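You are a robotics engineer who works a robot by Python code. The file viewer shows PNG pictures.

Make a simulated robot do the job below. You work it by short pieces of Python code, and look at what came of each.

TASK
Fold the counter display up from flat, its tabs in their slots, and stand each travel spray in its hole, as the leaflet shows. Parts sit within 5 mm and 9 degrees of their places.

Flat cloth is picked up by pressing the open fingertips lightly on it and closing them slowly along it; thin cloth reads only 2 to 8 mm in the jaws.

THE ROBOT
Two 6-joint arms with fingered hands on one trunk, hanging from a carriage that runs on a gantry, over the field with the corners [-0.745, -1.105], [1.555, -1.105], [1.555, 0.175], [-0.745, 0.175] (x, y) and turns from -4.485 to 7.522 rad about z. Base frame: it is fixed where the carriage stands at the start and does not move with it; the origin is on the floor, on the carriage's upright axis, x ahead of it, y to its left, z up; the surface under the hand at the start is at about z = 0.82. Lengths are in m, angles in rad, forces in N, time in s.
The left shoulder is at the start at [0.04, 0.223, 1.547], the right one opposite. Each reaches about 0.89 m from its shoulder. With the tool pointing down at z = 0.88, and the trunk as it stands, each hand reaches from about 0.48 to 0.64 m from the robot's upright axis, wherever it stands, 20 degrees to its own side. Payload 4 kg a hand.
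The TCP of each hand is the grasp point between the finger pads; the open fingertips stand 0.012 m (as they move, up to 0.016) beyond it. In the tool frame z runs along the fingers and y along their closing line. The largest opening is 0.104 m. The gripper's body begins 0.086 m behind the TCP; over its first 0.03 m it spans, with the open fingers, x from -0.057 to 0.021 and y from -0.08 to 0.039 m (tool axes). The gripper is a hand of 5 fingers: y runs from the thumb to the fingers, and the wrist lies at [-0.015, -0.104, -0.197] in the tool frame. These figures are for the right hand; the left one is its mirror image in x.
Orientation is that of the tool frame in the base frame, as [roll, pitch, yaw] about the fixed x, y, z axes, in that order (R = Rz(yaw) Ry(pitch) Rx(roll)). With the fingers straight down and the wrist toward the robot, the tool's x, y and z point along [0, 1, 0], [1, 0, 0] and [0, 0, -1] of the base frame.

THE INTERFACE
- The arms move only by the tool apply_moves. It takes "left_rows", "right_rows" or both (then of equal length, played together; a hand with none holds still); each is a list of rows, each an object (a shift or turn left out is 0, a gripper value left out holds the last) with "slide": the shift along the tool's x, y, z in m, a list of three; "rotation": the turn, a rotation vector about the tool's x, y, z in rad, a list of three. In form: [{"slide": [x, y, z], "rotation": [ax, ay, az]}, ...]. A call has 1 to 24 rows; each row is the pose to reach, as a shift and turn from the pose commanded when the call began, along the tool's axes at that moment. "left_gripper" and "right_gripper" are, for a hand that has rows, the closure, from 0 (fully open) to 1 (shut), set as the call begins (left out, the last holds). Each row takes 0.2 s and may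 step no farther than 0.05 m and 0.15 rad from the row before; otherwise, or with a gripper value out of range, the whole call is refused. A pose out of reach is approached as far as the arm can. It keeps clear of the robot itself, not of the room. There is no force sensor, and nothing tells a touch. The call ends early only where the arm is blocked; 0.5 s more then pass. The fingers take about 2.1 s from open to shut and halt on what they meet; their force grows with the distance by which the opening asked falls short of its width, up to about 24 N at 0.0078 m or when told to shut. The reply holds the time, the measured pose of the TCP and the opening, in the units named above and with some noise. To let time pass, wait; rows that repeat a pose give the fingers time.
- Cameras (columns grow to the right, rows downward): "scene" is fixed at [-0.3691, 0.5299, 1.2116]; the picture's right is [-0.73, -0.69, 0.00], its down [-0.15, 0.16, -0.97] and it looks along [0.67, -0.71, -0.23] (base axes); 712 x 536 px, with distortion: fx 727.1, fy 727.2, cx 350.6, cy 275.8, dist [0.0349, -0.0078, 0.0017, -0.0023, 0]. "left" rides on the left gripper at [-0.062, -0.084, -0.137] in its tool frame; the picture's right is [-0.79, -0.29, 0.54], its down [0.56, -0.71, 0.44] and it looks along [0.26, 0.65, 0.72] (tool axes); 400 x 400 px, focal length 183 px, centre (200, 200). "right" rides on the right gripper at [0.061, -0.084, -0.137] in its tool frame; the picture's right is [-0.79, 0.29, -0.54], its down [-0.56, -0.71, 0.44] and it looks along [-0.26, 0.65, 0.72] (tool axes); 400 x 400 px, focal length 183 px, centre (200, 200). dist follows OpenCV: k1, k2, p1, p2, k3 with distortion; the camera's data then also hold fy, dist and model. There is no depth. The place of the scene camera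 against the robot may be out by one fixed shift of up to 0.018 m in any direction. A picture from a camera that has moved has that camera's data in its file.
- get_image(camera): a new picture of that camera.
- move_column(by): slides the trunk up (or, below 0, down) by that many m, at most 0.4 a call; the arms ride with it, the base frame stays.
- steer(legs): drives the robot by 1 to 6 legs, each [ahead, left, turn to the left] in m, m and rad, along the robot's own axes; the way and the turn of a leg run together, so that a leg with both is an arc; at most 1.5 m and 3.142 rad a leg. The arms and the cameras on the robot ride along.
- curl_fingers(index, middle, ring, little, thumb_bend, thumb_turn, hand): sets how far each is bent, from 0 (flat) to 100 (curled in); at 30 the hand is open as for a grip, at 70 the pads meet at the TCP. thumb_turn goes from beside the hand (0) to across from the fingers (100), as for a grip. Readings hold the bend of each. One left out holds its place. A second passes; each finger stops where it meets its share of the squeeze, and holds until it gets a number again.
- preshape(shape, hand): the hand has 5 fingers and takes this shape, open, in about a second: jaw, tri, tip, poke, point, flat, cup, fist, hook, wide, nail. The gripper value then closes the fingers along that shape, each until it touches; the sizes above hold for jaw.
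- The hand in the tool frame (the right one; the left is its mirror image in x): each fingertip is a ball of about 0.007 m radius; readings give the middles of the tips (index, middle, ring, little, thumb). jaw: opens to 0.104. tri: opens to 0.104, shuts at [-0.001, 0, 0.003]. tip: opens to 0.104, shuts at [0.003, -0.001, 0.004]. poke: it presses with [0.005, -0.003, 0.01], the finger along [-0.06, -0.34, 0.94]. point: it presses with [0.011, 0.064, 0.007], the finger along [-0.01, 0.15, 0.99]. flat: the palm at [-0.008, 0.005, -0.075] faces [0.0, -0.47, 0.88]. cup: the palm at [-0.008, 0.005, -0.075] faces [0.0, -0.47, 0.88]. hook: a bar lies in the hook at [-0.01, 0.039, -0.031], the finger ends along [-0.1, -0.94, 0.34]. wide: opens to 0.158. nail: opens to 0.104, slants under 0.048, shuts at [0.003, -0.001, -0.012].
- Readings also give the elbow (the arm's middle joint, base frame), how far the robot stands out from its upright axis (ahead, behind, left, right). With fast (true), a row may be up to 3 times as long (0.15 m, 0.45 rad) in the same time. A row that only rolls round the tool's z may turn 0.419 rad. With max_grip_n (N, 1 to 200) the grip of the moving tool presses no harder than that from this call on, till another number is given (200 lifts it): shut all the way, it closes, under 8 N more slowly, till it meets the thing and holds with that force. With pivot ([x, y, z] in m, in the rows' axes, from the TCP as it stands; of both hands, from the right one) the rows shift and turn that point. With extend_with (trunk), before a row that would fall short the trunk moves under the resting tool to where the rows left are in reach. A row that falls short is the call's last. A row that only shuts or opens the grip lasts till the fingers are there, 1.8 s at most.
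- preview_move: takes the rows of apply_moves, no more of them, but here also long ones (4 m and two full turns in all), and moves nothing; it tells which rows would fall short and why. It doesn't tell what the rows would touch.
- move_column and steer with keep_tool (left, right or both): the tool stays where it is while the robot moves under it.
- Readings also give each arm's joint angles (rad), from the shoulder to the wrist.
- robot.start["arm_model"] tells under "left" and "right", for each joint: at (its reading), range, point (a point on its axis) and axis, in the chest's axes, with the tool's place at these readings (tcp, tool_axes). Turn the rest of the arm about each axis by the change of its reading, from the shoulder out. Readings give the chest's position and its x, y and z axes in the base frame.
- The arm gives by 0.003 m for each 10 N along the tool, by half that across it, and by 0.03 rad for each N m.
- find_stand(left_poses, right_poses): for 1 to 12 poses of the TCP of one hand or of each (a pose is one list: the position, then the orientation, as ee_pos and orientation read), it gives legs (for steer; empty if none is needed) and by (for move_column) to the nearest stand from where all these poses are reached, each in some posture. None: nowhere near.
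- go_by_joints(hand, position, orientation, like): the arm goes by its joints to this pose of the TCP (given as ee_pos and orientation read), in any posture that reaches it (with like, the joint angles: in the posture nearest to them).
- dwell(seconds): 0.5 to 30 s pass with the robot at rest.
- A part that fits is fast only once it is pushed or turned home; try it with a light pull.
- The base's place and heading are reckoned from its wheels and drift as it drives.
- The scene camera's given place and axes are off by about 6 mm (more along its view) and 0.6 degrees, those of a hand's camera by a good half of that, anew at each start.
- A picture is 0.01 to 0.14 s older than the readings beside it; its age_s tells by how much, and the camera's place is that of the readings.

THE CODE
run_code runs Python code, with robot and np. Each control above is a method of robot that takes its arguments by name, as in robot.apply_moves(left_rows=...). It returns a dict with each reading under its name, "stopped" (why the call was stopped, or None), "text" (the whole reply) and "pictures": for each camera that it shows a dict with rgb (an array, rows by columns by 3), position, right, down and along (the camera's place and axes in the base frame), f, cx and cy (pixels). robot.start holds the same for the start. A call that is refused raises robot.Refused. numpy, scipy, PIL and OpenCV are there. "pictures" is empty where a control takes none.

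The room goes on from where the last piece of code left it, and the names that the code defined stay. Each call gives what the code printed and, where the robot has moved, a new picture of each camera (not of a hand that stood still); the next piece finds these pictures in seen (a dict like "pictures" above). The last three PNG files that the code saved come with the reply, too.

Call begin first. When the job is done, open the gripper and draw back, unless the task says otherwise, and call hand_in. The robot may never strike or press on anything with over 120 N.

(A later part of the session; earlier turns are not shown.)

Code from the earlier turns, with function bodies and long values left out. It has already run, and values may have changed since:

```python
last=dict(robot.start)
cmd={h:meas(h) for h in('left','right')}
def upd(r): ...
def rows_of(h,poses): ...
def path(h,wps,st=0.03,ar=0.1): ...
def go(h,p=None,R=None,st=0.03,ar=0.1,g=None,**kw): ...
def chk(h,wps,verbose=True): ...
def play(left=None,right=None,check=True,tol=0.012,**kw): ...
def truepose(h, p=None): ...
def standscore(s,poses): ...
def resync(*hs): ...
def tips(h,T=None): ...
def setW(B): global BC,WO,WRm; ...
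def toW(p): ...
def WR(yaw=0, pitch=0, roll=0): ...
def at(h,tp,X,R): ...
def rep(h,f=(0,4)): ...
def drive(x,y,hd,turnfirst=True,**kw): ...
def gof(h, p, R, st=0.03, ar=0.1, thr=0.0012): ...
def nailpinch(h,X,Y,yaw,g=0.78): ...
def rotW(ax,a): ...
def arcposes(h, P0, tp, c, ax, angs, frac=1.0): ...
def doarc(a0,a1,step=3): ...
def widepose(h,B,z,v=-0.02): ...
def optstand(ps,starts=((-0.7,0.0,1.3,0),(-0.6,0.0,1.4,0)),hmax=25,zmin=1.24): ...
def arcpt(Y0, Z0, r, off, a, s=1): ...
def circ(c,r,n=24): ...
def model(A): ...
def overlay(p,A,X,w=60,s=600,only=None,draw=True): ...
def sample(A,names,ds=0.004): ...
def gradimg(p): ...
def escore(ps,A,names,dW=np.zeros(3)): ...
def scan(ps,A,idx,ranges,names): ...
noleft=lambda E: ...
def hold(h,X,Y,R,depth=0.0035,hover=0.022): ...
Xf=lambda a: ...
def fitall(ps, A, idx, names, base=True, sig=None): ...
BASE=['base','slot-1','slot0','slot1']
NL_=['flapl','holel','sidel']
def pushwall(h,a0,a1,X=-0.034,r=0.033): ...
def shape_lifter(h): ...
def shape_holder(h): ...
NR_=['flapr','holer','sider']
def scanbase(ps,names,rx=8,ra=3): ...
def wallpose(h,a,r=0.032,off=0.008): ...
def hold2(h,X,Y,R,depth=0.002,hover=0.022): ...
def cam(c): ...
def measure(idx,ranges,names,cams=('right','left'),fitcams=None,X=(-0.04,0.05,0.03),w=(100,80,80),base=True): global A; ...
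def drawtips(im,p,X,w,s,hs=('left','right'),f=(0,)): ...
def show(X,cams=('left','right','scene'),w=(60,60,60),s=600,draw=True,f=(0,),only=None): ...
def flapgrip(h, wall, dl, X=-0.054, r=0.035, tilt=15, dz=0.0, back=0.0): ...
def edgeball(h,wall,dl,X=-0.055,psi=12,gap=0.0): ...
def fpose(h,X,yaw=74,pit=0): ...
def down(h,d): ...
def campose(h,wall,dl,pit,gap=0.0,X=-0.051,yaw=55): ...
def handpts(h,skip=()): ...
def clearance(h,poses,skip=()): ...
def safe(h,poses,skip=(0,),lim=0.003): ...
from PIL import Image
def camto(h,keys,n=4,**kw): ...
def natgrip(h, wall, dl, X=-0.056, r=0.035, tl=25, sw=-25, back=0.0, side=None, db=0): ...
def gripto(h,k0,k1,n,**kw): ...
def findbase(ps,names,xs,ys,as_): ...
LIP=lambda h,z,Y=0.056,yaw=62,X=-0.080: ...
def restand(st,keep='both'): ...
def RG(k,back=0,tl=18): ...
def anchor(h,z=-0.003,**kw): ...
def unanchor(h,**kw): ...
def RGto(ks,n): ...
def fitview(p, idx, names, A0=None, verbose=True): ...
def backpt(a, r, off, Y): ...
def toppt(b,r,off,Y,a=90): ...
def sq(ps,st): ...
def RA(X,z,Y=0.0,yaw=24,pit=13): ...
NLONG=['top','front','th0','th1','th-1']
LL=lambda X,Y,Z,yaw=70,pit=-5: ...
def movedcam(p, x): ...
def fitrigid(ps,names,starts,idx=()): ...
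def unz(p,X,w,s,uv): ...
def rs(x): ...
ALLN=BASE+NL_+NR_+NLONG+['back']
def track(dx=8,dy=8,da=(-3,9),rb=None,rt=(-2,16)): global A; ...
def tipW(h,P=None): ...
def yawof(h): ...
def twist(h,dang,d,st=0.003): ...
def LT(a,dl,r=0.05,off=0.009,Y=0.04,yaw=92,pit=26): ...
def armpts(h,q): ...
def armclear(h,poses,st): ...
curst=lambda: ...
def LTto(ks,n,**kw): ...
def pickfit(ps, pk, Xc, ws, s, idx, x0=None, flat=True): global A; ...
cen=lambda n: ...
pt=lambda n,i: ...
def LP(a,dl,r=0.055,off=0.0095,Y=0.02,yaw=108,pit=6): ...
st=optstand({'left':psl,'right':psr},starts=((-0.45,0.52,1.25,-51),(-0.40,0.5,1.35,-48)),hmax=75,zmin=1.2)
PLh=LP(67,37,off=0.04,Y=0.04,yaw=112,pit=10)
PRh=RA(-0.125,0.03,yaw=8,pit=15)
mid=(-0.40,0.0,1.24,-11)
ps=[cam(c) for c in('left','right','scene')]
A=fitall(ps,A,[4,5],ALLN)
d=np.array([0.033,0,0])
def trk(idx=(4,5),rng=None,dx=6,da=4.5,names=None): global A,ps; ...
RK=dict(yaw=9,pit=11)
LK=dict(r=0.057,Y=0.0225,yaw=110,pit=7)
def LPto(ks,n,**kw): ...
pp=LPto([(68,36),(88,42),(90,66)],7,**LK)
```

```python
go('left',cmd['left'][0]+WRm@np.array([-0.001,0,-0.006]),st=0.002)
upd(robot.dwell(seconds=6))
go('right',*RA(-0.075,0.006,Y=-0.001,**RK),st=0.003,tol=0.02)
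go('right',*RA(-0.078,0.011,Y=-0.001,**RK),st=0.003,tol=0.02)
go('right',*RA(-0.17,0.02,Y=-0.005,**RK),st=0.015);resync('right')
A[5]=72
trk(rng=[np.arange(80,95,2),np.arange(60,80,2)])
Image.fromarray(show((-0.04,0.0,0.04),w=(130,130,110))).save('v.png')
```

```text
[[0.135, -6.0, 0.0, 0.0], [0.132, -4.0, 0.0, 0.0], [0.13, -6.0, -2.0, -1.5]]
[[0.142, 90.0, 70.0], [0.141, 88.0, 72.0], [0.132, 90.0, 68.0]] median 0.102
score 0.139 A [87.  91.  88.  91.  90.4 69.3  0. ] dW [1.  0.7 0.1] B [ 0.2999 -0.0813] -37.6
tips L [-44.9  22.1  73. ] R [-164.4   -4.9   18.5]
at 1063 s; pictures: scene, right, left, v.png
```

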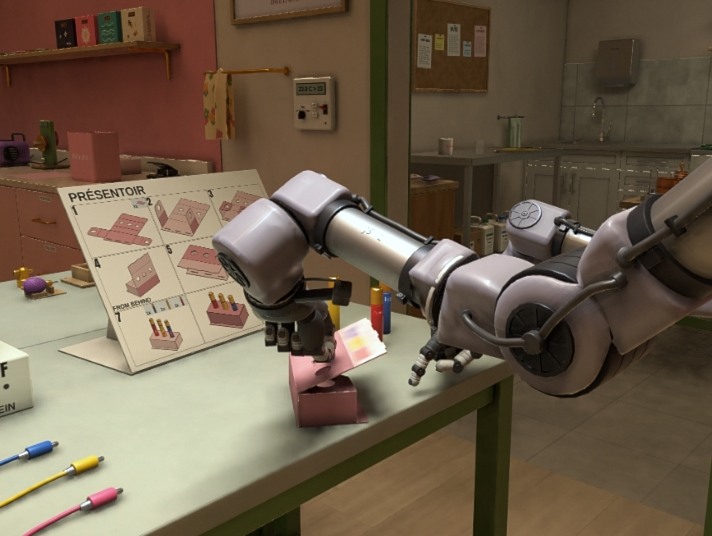

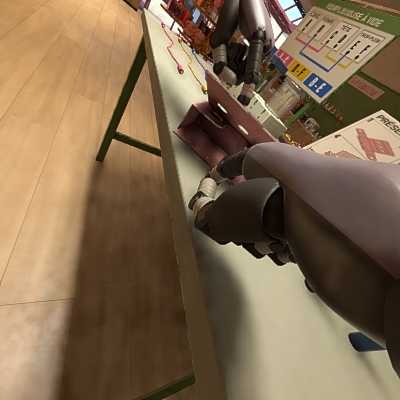

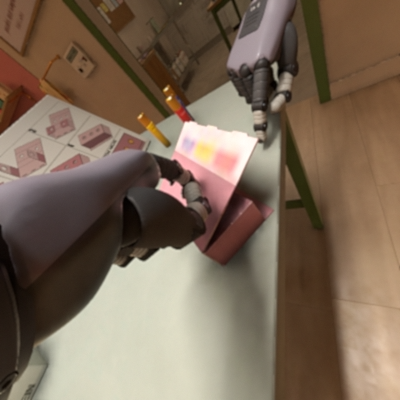

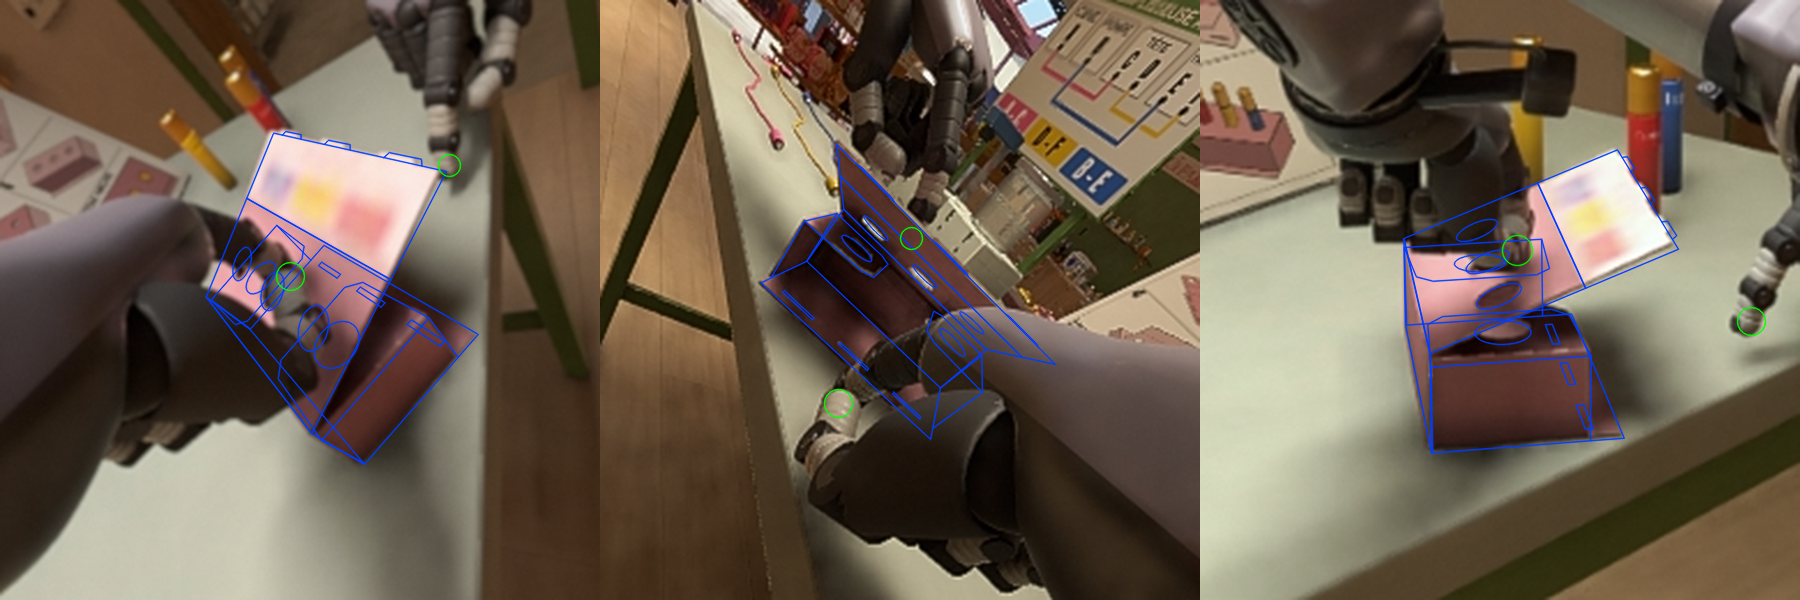

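```python
LK=dict(yaw=110,pit=7)
LQ=lambda X,Y,Z:fpose('left',[X,Y,Z],LK['yaw'],LK['pit'])
print(tipW('left'),yawof('left'));LK['yaw']=-yawof('left')
go('left',*LQ(-0.051,0.022,0.060),st=0.002);rep('left',(0,))
go('left',*LQ(-0.052,0.022,0.054),st=0.002);upd(robot.dwell(seconds=0.5));rep('left',(0,))
A[5]=90
trk(rng=[np.arange(84,95,2),np.arange(80,98,2)])
Image.fromarray(np.hstack([show((-0.04,0.03,0.03),cams=('scene',),w=(70,),s=800,draw=False),show((-0.04,0.03,0.03),cams=('scene',),w=(70,),s=800)])).save('v.png')
```

```text
[-0.0446  0.0229  0.0741] -110.75538171751748
left err [ 0.5 -0.3 -1.5] rot [-1.  2. -1.] tipsW [[-49.5, 20.8, 59.2]] [29.0, 100.0, 100.0, 100.0, 98.0, 88.0] 0.0963
left err [-0.5  0.6 -0.3] rot [-1.  1. -0.] tipsW [[-51.5, 22.8, 51.6]] [29.0, 100.0, 100.0, 100.0, 98.0, 88.0] 0.0
[[0.124, -2.0, 0.0, 1.5], [0.123, -2.0, 0.0, 0.0], [0.123, -2.0, 2.0, 1.5]]
[[0.127, 92.0, 90.0], [0.123, 90.0, 92.0], [0.117, 94.0, 88.0]] median 0.097
score 0.124 A [87.  91.  88.  91.  92.7 89.1  0. ] dW [ 0.6  0.7 -1. ] B [ 0.2984 -0.082 ] -37.2
tips L [-50.   22.4  51.6] R [-163.    -4.5   18.5]
at 1067 s; pictures: scene, left, v.png
```

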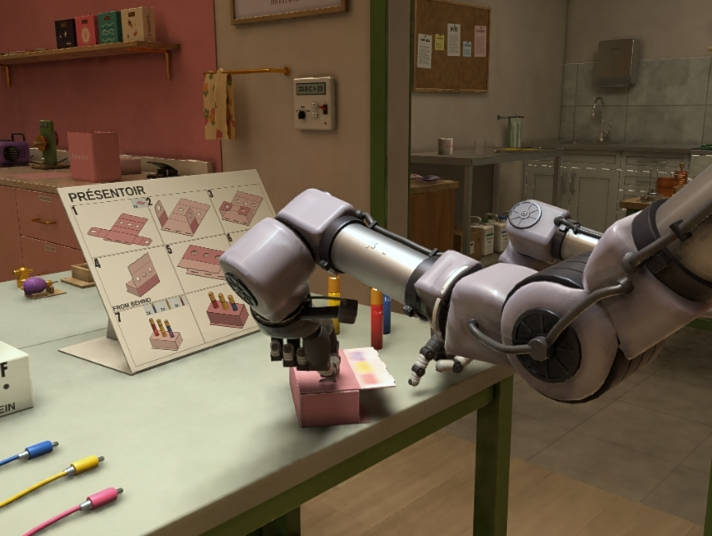

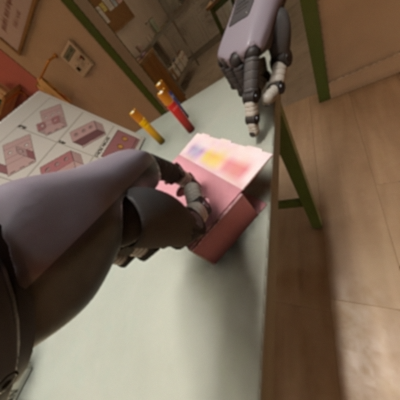

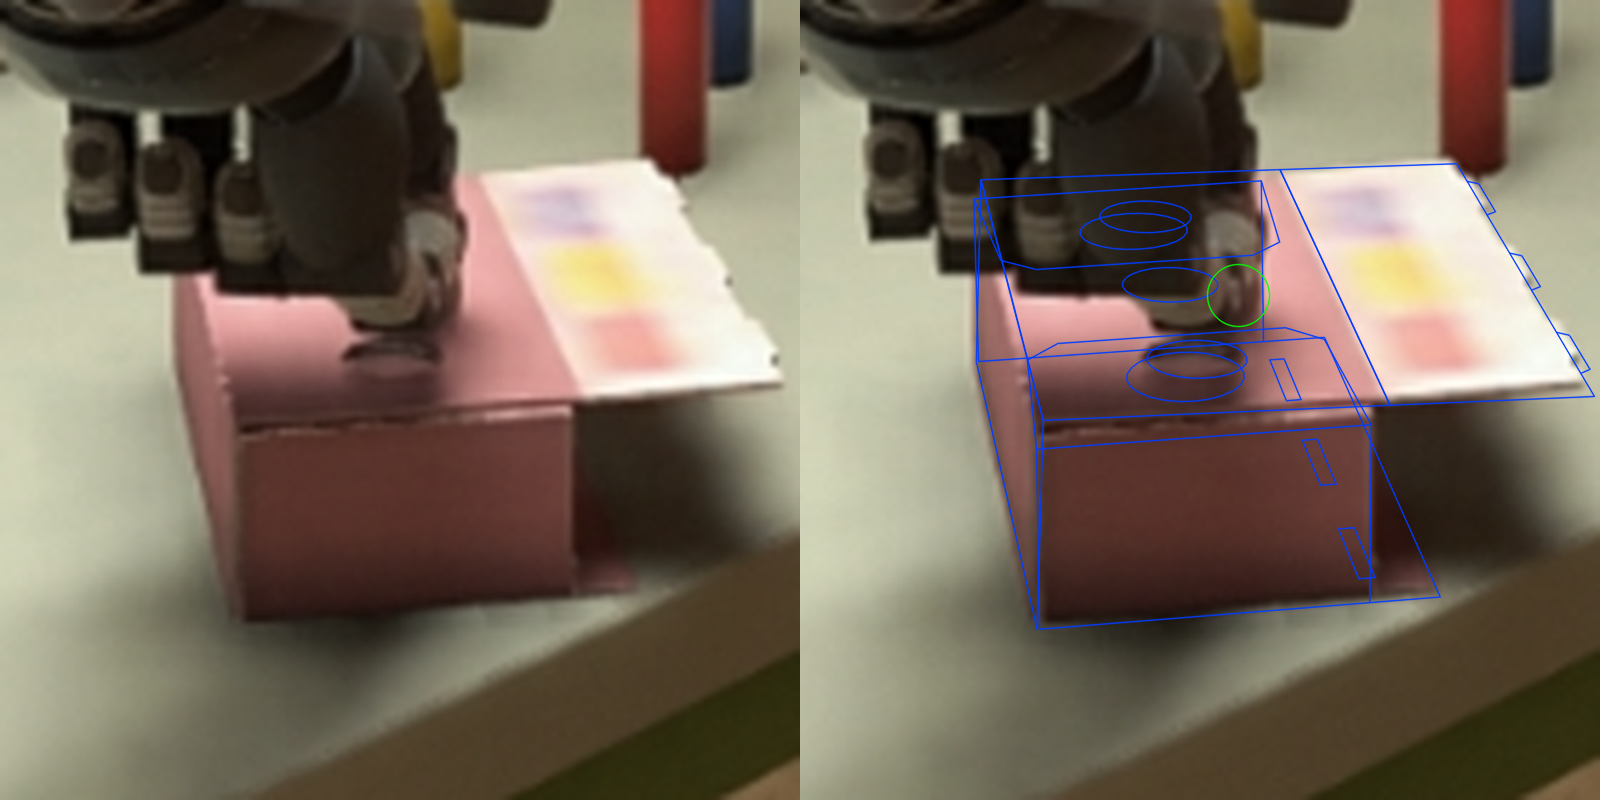

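```python
go('left',*LQ(-0.052,0.022,0.049),st=0.002);upd(robot.dwell(seconds=15));rep('left',(0,))
CF=np.array([-0.0738,0.0455])
def frontpt(d,r=0.031,off=0.0095,Y=0.0,c=None):
    c=CF if c is None else c;d=np.radians(d)
    return [c[0]-r*np.cos(d)-off*np.sin(d),Y,c[1]-r*np.sin(d)+off*np.cos(d)]
def RF(d,off=0.0095,r=0.031,Y=0.005,pit=12): return fpose('right',frontpt(d,r,off,Y),9,pit)
go('right',*RA(-0.16,0.075,yaw=9,pit=12));gof('right',*RF(0,off=0.018))
pp=[RF(d) for d in np.arange(0,61,6)];print(clearance('right',pp,(0,)));chk('right',pp[::3])
play(right=pp);upd(robot.dwell(seconds=0.5));rep('right',(0,));rep('left',(0,))
A[6]=58
trk(idx=(4,5,6),rng=[np.arange(86,95,2),np.arange(86,96,2),np.arange(44,70,2)],dx=4,da=3)
Image.fromarray(np.hstack([show((-0.06,0.03,0.02),cams=('scene',),w=(60,),s=800,draw=False),show((-0.06,0.03,0.02),cams=('scene',),w=(60,),s=800)])).save('v.png')
```

```text
left err [-0.1 -1.   2.9] rot [-13.   1.  -2.] tipsW [[-51.0, 19.8, 51.1]] [29.0, 100.0, 100.0, 100.0, 98.0, 88.0] 0.0956
right off by [ 0.0029 -0.0025  0.0018] 0.004
right off by [ 0.0036 -0.0024  0.0006] 0.006
(0.0241, 'pip1', 10)
right ok min margin 0.18 [ 0.63 -0.1   0.    1.07  0.66 -1.27 -1.1 ]
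right err [-0.2  1.3  1.6] rot [-5. -1. -3.] tipsW [[-99.8, 5.1, 22.7]] [31.0, 100.0, 100.0, 100.0, 99.0, 87.0] 0.0959
left err [-0.3 -1.3  3. ] rot [-13.   2.  -3.] tipsW [[-51.0, 19.7, 51.9]] [29.0, 100.0, 100.0, 100.0, 98.0, 88.0] 0.0962
[[0.12, -2.0, -2.0, 0.0], [0.116, 0.0, 0.0, 1.5], [0.114, 0.0, -2.0, 1.5]]
[[0.125, 92.0, 90.0, 60.0], [0.124, 94.0, 88.0, 62.0], [0.123, 90.0, 92.0, 58.0]] median 0.101
score 0.117 A [87.  91.  88.  91.  93.1 89.  59.8] dW [ 1.3  0.3 -0.3] B [ 0.2993 -0.0836] -37.5
tips L [-50.4  21.1  51.9] R [-99.1   6.3  22.7]
at 1088 s; pictures: scene, right, left, v.png
```

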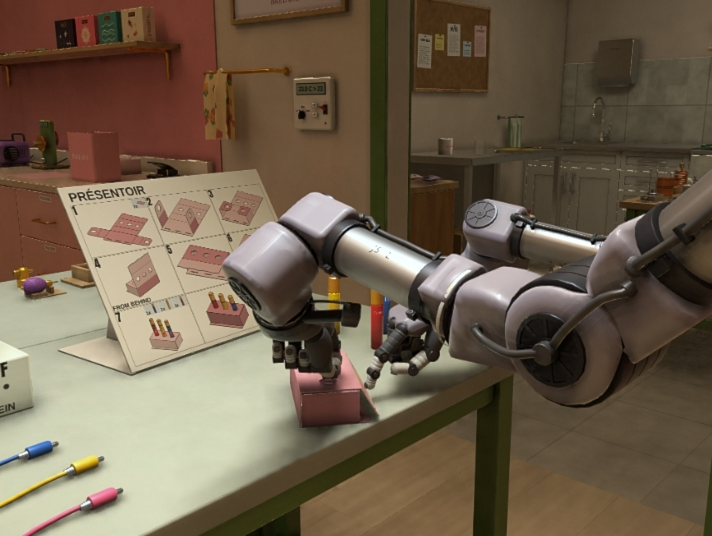

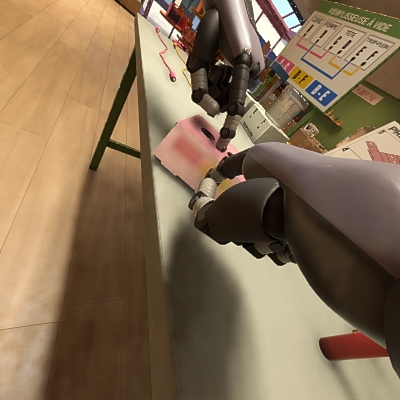

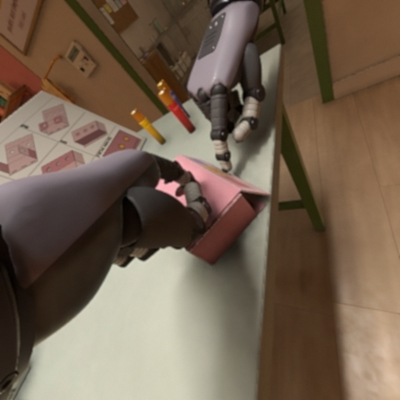

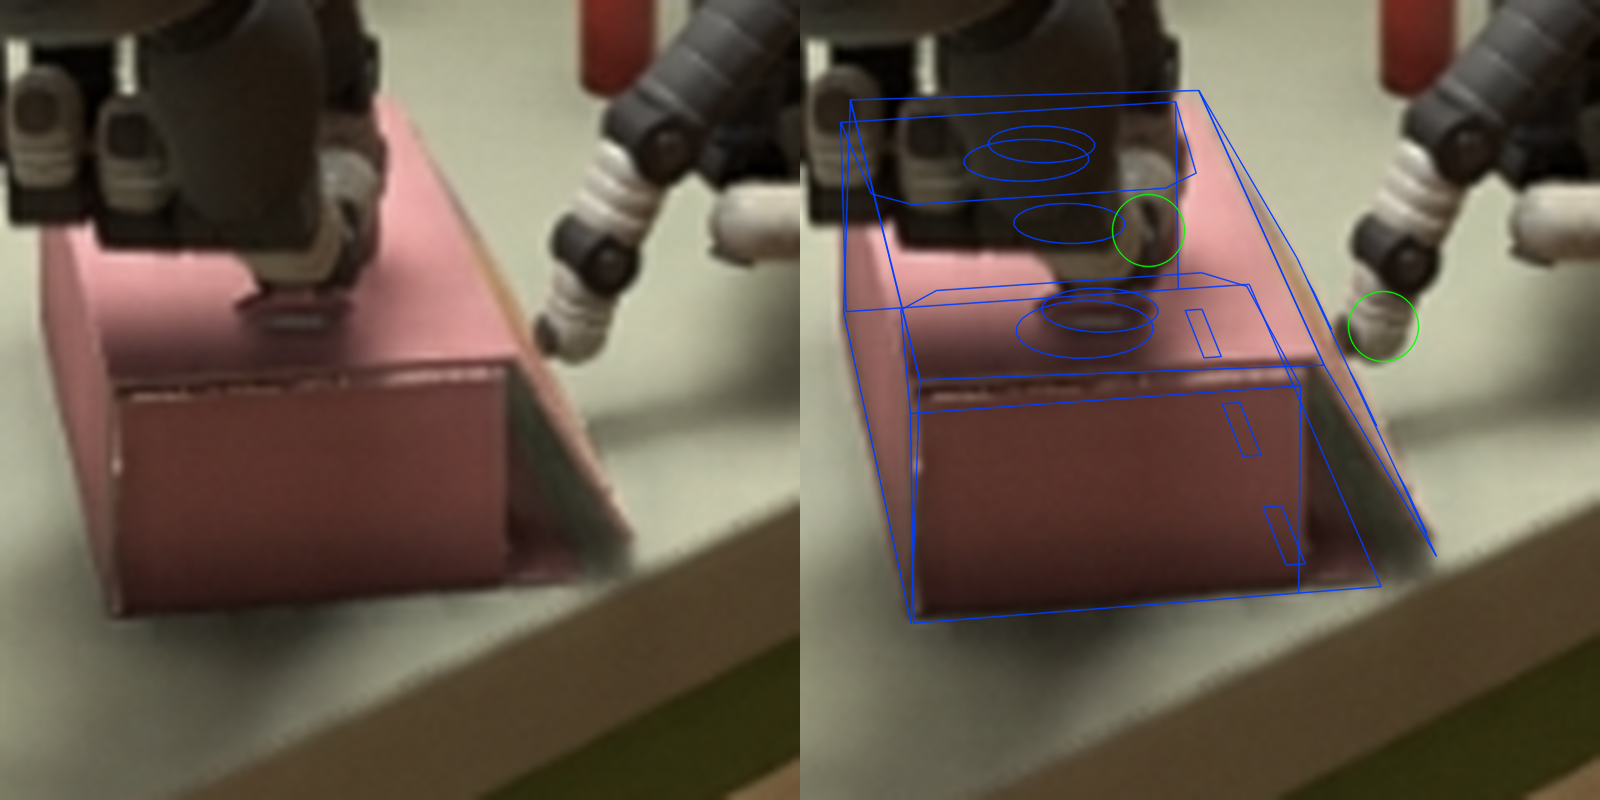

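```python
def prof(w=34,X=(-0.078,0.07,0.02),s=600,draw=False): return overlay(cam('scene'),A,X,w,s,draw=draw)
def rview(w=60,X=(-0.078,0.045,0.005),s=600,draw=False): return overlay(cam('right'),A,X,w,s,draw=draw)
ims=[]
for d in(68,74,80):
    go('right',*RF(d,r=0.029),st=0.002);upd(robot.dwell(seconds=0.5));rep('right',(0,));rep('left',(0,))
    ims.append(np.vstack([prof(),rview()]))
Image.fromarray(np.hstack(ims)).save('v.png')
```

```text
right err [0.4 2.8 0.7] rot [ 1. -1. -7.] tipsW [[-92.7, 8.0, 22.7]] [29.0, 100.0, 100.0, 100.0, 99.0, 87.0] 0.0959
left err [ 1.  -1.2  2.9] rot [-11.   4.  -6.] tipsW [[-49.5, 21.5, 51.7]] [29.0, 100.0, 100.0, 100.0, 98.0, 88.0] 0.0962
right err [0.4 2.6 1.7] rot [-3. -2. -8.] tipsW [[-88.7, 9.0, 21.4]] [28.0, 100.0, 100.0, 100.0, 99.0, 87.0] 0.0
left err [ 2.4 -1.6  2.6] rot [-10.   3.  -5.] tipsW [[-47.5, 20.2, 51.5]] [28.0, 100.0, 100.0, 100.0, 98.0, 88.0] 0.0
right off by [-0.0026  0.0013  0.0035] 0.012
right err [-1.3  2.8  3.5] rot [ -6.  -0. -10.] tipsW [[-90.1, 7.1, 21.0]] [30.0, 100.0, 100.0, 100.0, 99.0, 87.0] 0.0961
left err [0.9 0.  2.4] rot [-12.   3.  -4.] tipsW [[-50.1, 23.4, 51.6]] [29.0, 100.0, 100.0, 100.0, 98.0, 88.0] 0.096
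at 1092 s; pictures: scene, right, v.png
```

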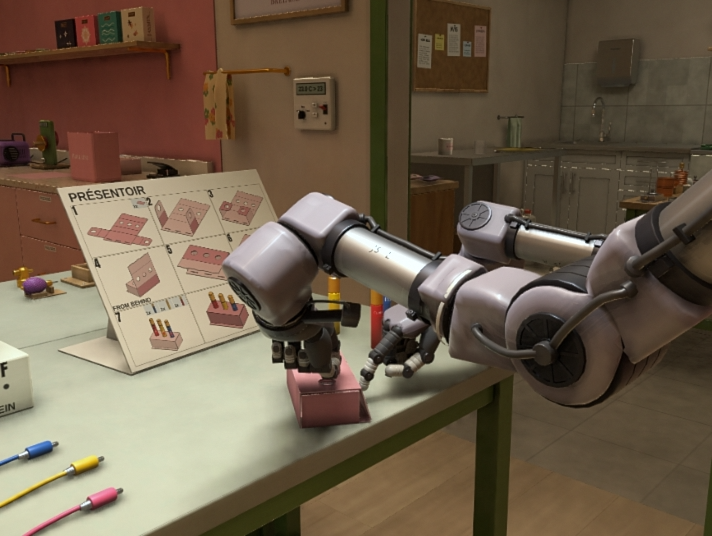

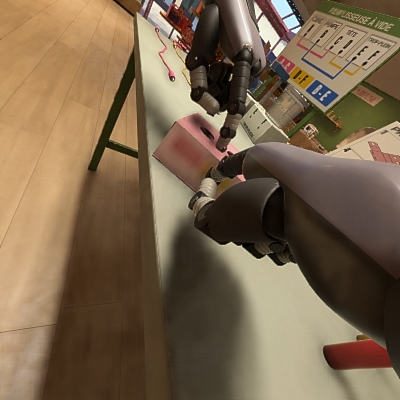

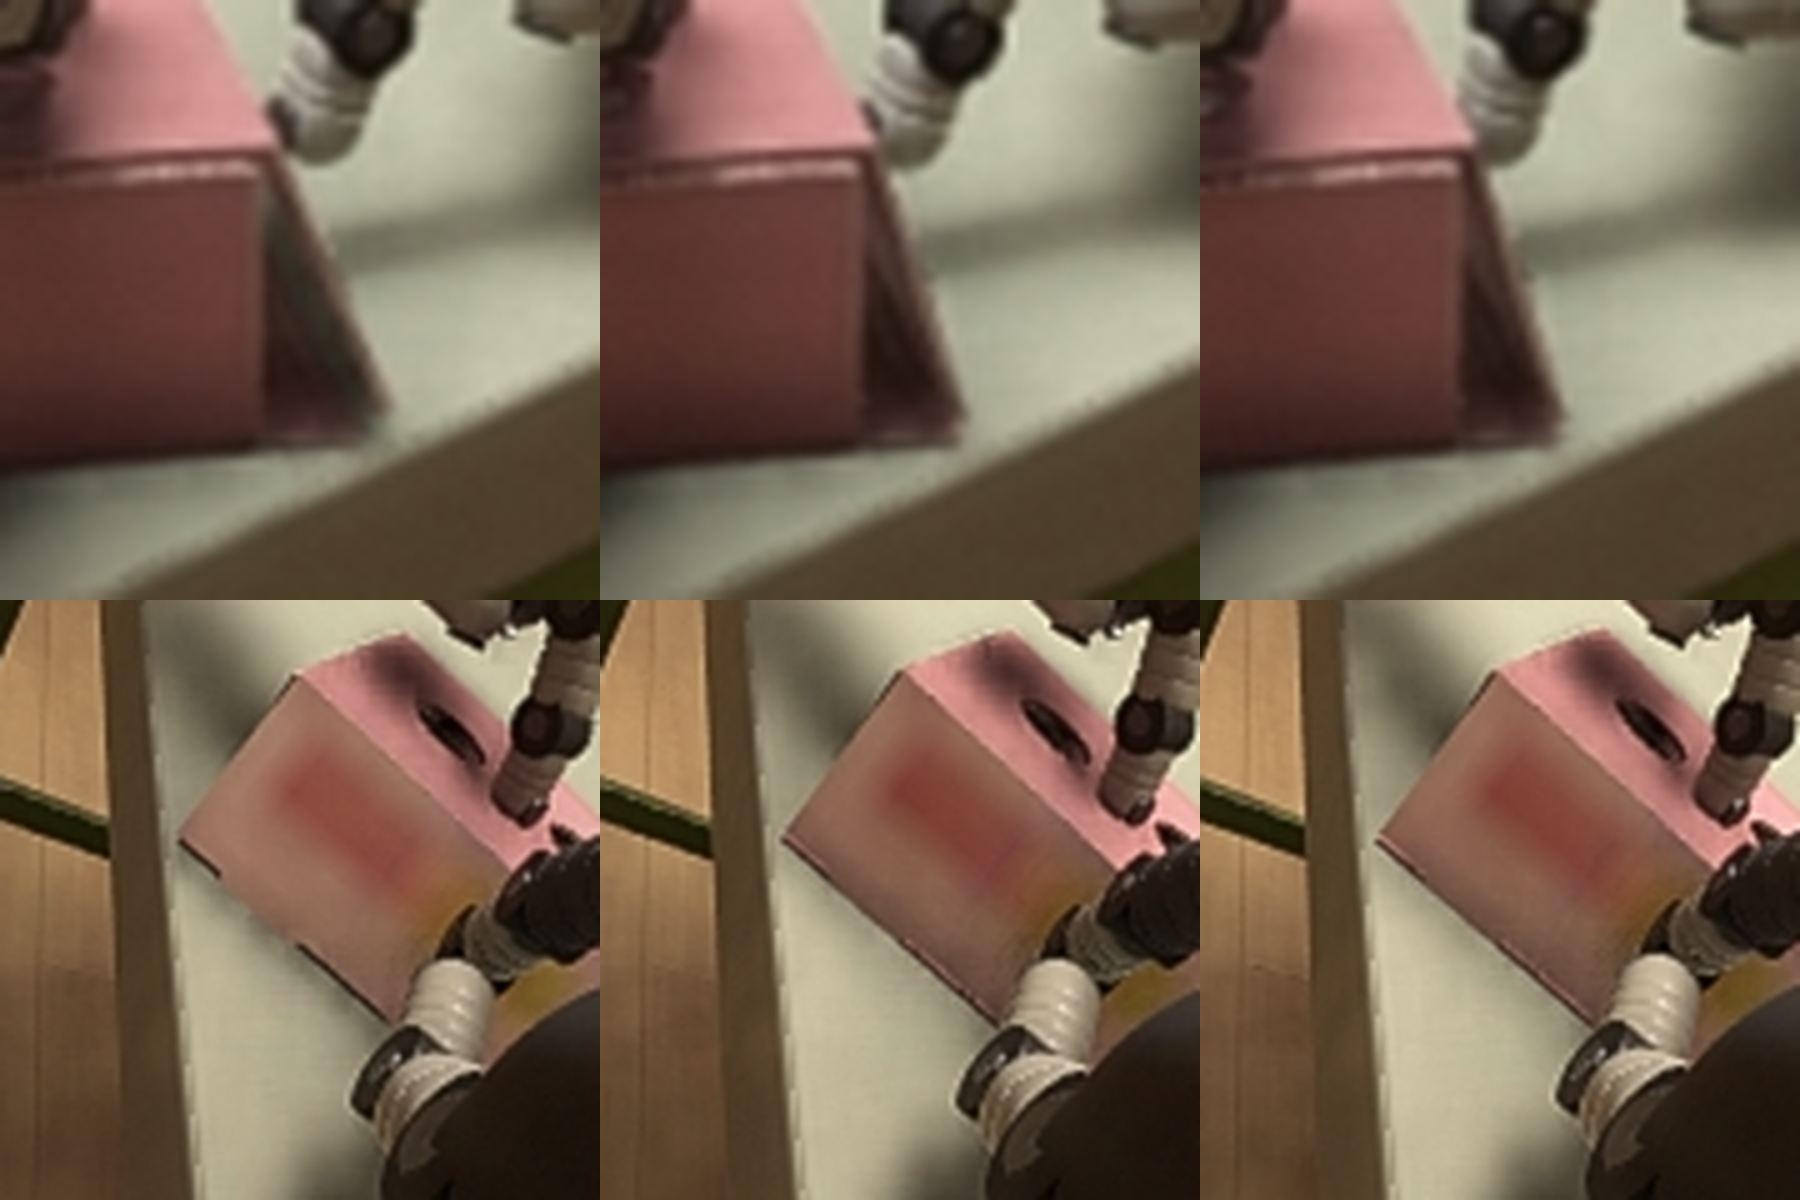

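```python
go('right',*RF(76,r=0.029),st=0.002);upd(robot.dwell(seconds=15))
go('right',*RF(55,r=0.029,off=0.016),st=0.004)
go('right',*RA(-0.15,0.10,Y=-0.03,yaw=3,pit=8),st=0.03);resync('right')
upd(robot.preshape(shape='wide',hand='right'));upd(robot.dwell(seconds=0.5))
for g in(0.0,0.2,0.3,0.4,0.5,0.6):
    play(right=[cmd['right']]*2,right_gripper=g,max_grip_n=12);print(g,last['right_grip_width'],last['right_fingertips'])
play(right=[cmd['right']]*4,right_gripper=0.2)
trk(idx=(4,5,6),rng=[np.arange(80,95,2),np.arange(86,102,2),np.arange(44,70,2)],dx=4,da=3)
Image.fromarray(np.hstack([show((-0.06,0.03,0.02),cams=('scene',),w=(60,),s=800,draw=False),show((-0.06,0.03,0.02),cams=('scene',),w=(60,),s=800)])).save('v.png')
```

```text
0.0 0.1578 [[0.0138, 0.0844, -0.0166], [-0.0094, 0.0858, -0.016], [-0.034, 0.0858, -0.0196], [-0.0594, 0.0775, -0.0398], [0.0011, -0.0852, -0.0145]]
0.2 0.1276 [[0.0119, 0.0692, -0.0032], [-0.0102, 0.0701, -0.0029], [-0.0324, 0.07, -0.006], [-0.0571, 0.0648, -0.0266], [0.0005, -0.0712, -0.0043]]
0.3 0.1106 [[0.0106, 0.0605, 0.0015], [-0.0098, 0.0635, 0.0021], [-0.0308, 0.0619, -0.0029], [-0.0549, 0.058, -0.0205], [0.0001, -0.0634, 0.0003]]
0.4 0.0968 [[0.01, 0.05, 0.0056], [-0.0099, 0.0546, 0.0045], [-0.0319, 0.0547, -0.0003], [-0.0538, 0.0517, -0.0171], [0.0001, -0.0554, 0.0034]]
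0.5 0.0801 [[0.0096, 0.0462, 0.0036], [-0.0105, 0.0465, 0.0039], [-0.0299, 0.0464, -0.0005], [-0.0518, 0.0418, -0.0126], [-0.0003, -0.0466, 0.0028]]
0.6 0.0638 [[0.0085, 0.0393, 0.0044], [-0.0093, 0.0387, 0.0038], [-0.0289, 0.0387, -0.0003], [-0.0508, 0.0362, -0.0104], [-0.0003, -0.0389, 0.003]]
[[0.13, 2.0, 2.0, 1.5], [0.128, 0.0, 0.0, 0.0], [0.128, -2.0, 0.0, 0.0]]
[[0.146, 90.0, 92.0, 52.0], [0.145, 90.0, 92.0, 54.0], [0.143, 90.0, 92.0, 56.0]] median 0.104
score 0.134 A [87.  91.  88.  91.  91.5 90.8 52.1] dW [1.3 1.4 0.9] B [ 0.2986 -0.0789] -35.0
tips L [-52.3  19.6  50. ] R [-147.9  -27.4  104.2]
at 1124 s; pictures: scene, right, left, v.png
```

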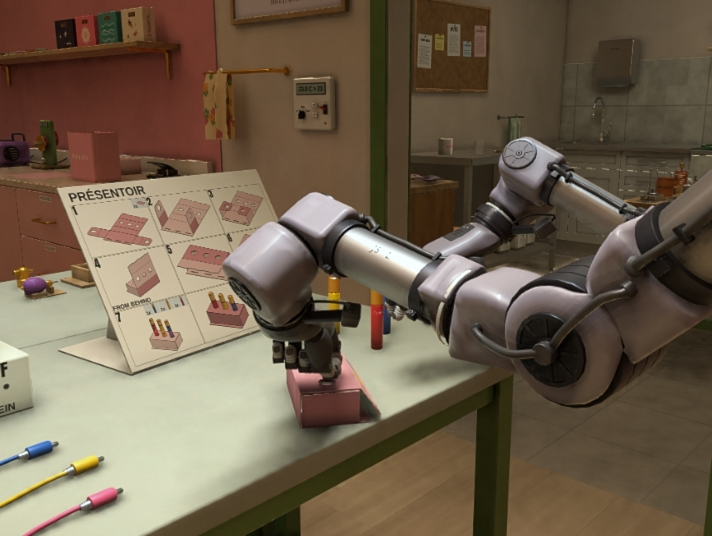

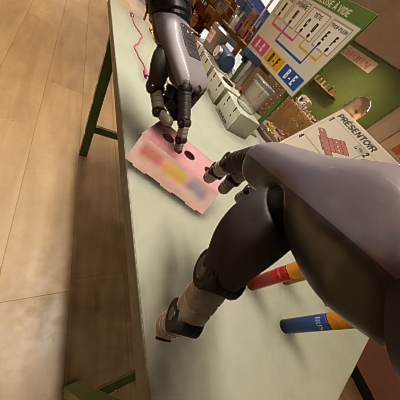

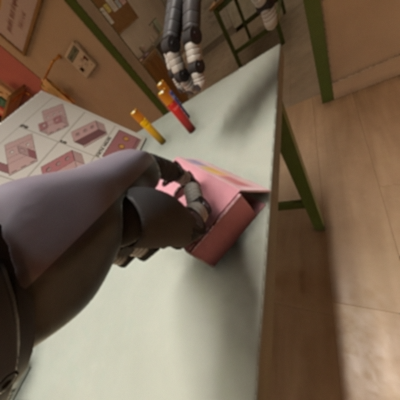

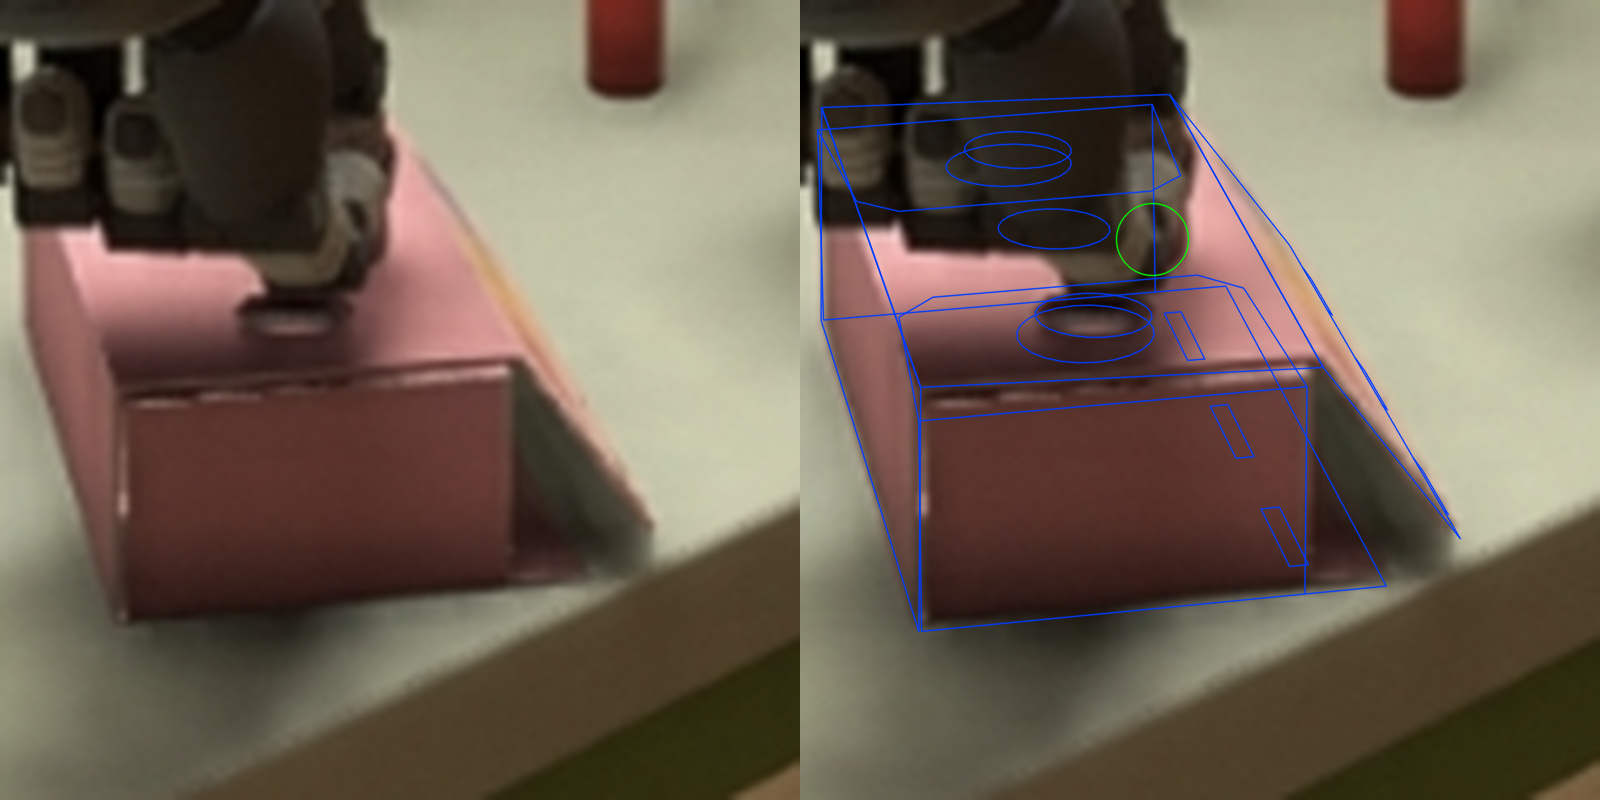

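```python
def CL(X,Z,Y=-0.028,pit=6,yaw=0): return at('right',[0,0,0.003],[X,Y,Z],WR(yaw,pit))
wps=[CL(-0.06,0.10,Y=-0.04),CL(-0.049,0.07),CL(-0.049,0.027),CL(-0.037,0.025)]
chk('right',wps);print(clearance('right',wps))
print(standscore(curst(),{'right':wps}),standscore(curst(),{'left':[cmd['left']]}))
print(robot.preview_move(right_rows=rows_of('right',wps))['text'])
s2=optstand({'left':[cmd['left']],'right':wps},starts=((-0.45,0.52,1.28,-51),),hmax=75,zmin=1.2)
```

```text
right FAIL at [ 0.2932 -0.1354  0.8718] min margin -0.06 [ 1.08 -0.25  0.    0.35  0.47 -0.92 -0.95]
(0.0155, 'tip4', 3)
-1.098320201699906 0.1478520028770087
right hand would fall short: row 3, 4 (row 3: the arm is stretched; short by 0.029 m and 0.0 rad; the last pose is in reach with the trunk moved by -0.1 m; with extend_with the robot looks for a place from which the rows are in reach)
right fingertips at the last pose, as now bent (base frame): [[0.327, -0.062, 0.86], [0.347, -0.073, 0.859], [0.364, -0.087, 0.862], [0.377, -0.11, 0.877], [0.258, -0.182, 0.846]]
margin 0.10 W [-0.519  0.473  1.344 -0.404] stand [-0.386 -0.232  1.344 14.539]
at 1124 s; pictures: scene
```

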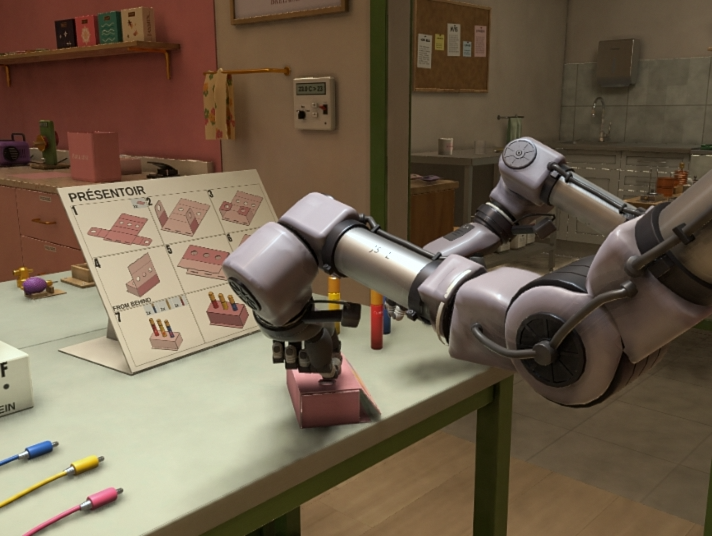

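```python
res=[]
for pit in(6,10):
  wps=[CL(-0.06,0.10,Y=-0.04,pit=pit),CL(-0.049,0.029,pit=pit),CL(-0.037,0.027,pit=pit)]
  for x in(-0.42,-0.40,-0.38):
    for y,hd in((-0.17,5),(-0.19,8),(-0.21,10),(-0.23,14),(-0.2,12)):
      for z in(1.25,1.293,1.34):
        res.append((round(standscore((x,y,z,hd),{'left':[cmd['left']],'right':wps}),3),pit,x,y,z,hd))
res.sort(reverse=True);print([r for r in res[:12]])
```

```text
[(np.float64(0.098), 10, -0.38, -0.23, 1.34, 14), (np.float64(0.093), 6, -0.38, -0.23, 1.34, 14), (np.float64(0.088), 10, -0.4, -0.23, 1.293, 14), (np.float64(0.088), 6, -0.4, -0.23, 1.293, 14), (np.float64(0.084), 10, -0.4, -0.2, 1.34, 12), (np.float64(0.084), 10, -0.42, -0.21, 1.25, 10), (np.float64(0.083), 10, -0.42, -0.19, 1.25, 8), (np.float64(0.082), 10, -0.42, -0.23, 1.25, 14), (np.float64(0.082), 6, -0.42, -0.23, 1.25, 14), (np.float64(0.08), 10, -0.38, -0.23, 1.293, 14), (np.float64(0.078), 10, -0.4, -0.21, 1.293, 10), (np.float64(0.077), 10, -0.38, -0.19, 1.34, 8)]
at 1124 s; pictures: none, as the robot has not moved
```

```python
cl=cmd['left'];T0=truepose('left')
restand((-0.398,-0.228,1.293,13.5))
T1=truepose('left');print('left drift',(T1[0]-T0[0]).round(4))
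# the left's aim is not known exactly now: lift it a hair and take it from there
rep('left',(0,));print(last['left_joint angles'],last['right_joint angles'])
trk(idx=(4,5,6),dx=4,da=3)
Image.fromarray(show((-0.04,0.0,0.03),w=(120,110,90),f=(0,1,2,4))).save('v.png')
```

```text
None [-0.398 -0.227  0.231]
left drift [-0.0003 -0.0016  0.001 ]
left err [0. 0. 0.] rot [0. 0. 0.] tipsW [[-54.0, 19.1, 50.9]] [29.0, 100.0, 100.0, 100.0, 98.0, 88.0] 0.0962
[0.815, -0.206, 0.0, 0.846, 0.564, -1.33, -1.161] [0.37, 0.04, 0.0, 1.747, 0.539, -1.485, -0.607]
[[0.126, -2.0, -2.0, 0.0], [0.125, -2.0, 0.0, 0.0], [0.124, 0.0, 0.0, 1.5]]
score 0.133 A [87.  91.  88.  91.  92.1 90.1 52.2] dW [1.5 2.3 0.1] B [ 0.2982 -0.0792] -34.9
tips L [-53.5  18.9  50.9] R [-151.   -27.   105.2]
at 1128 s; pictures: scene, left, v.png
```

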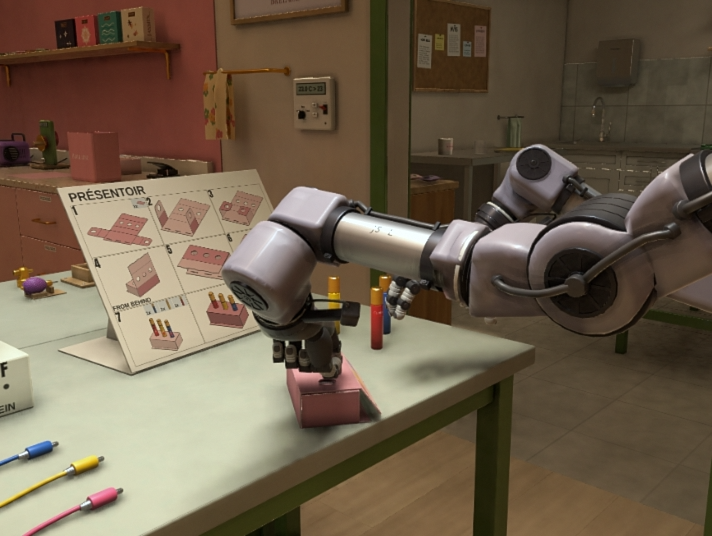

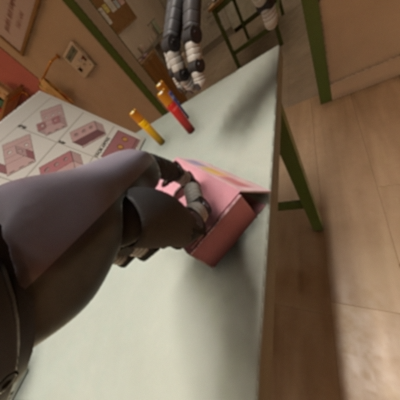

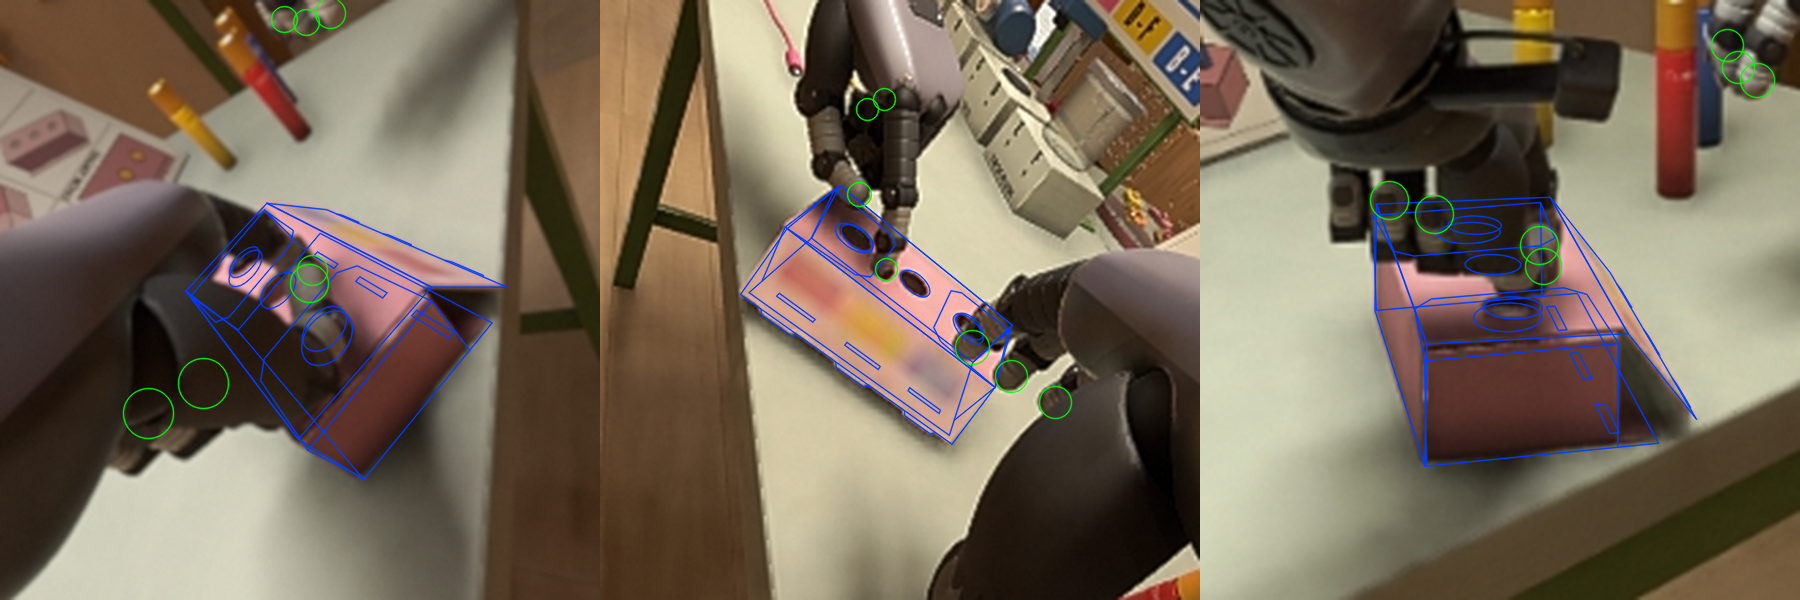

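```python
PC=dict(pit=7,Y=-0.029)
wps=[CL(-0.065,0.105,Y=-0.045,pit=7),CL(-0.049,0.075,**PC)]
play(right=path('right',wps),right_gripper=0.26)
gof('right',*CL(-0.049,0.060,**PC),st=0.01);rep('right',(0,1,2,3,4))
go('right',*CL(-0.049,0.028,**PC),st=0.006);rep('right',(0,1,2,3,4));rep('left',(0,))
Image.fromarray(show((-0.04,0.0,0.03),w=(120,130,90),f=(0,1,2,4))).save('v.png')
```

```text
right err [-0.2  0.5 -0.5] rot [ 5. -3. -2.] tipsW [[15.3, -16.7, 71.1], [15.7, -38.9, 70.4], [14.8, -60.0, 73.4], [8.0, -84.4, 91.2], [-116.2, -29.2, 56.8]] [28.0, 27.0, 26.0, 22.0, 13.0, 97.0] 0.1167
right err [-0.2 -1.6  0.7] rot [ 6. -1. -0.] tipsW [[15.4, -18.8, 40.2], [15.7, -41.0, 39.5], [14.9, -62.1, 42.4], [3.7, -84.7, 56.9], [-116.1, -31.2, 26.0]] [28.0, 27.0, 26.0, 28.0, 16.0, 97.0] 0.1161
left err [ 0.4 -0.1  0.1] rot [-2.  1. -0.] tipsW [[-53.5, 18.8, 51.5]] [29.0, 100.0, 100.0, 100.0, 98.0, 88.0] 0.0
at 1132 s; pictures: scene, right, left, v.png
```

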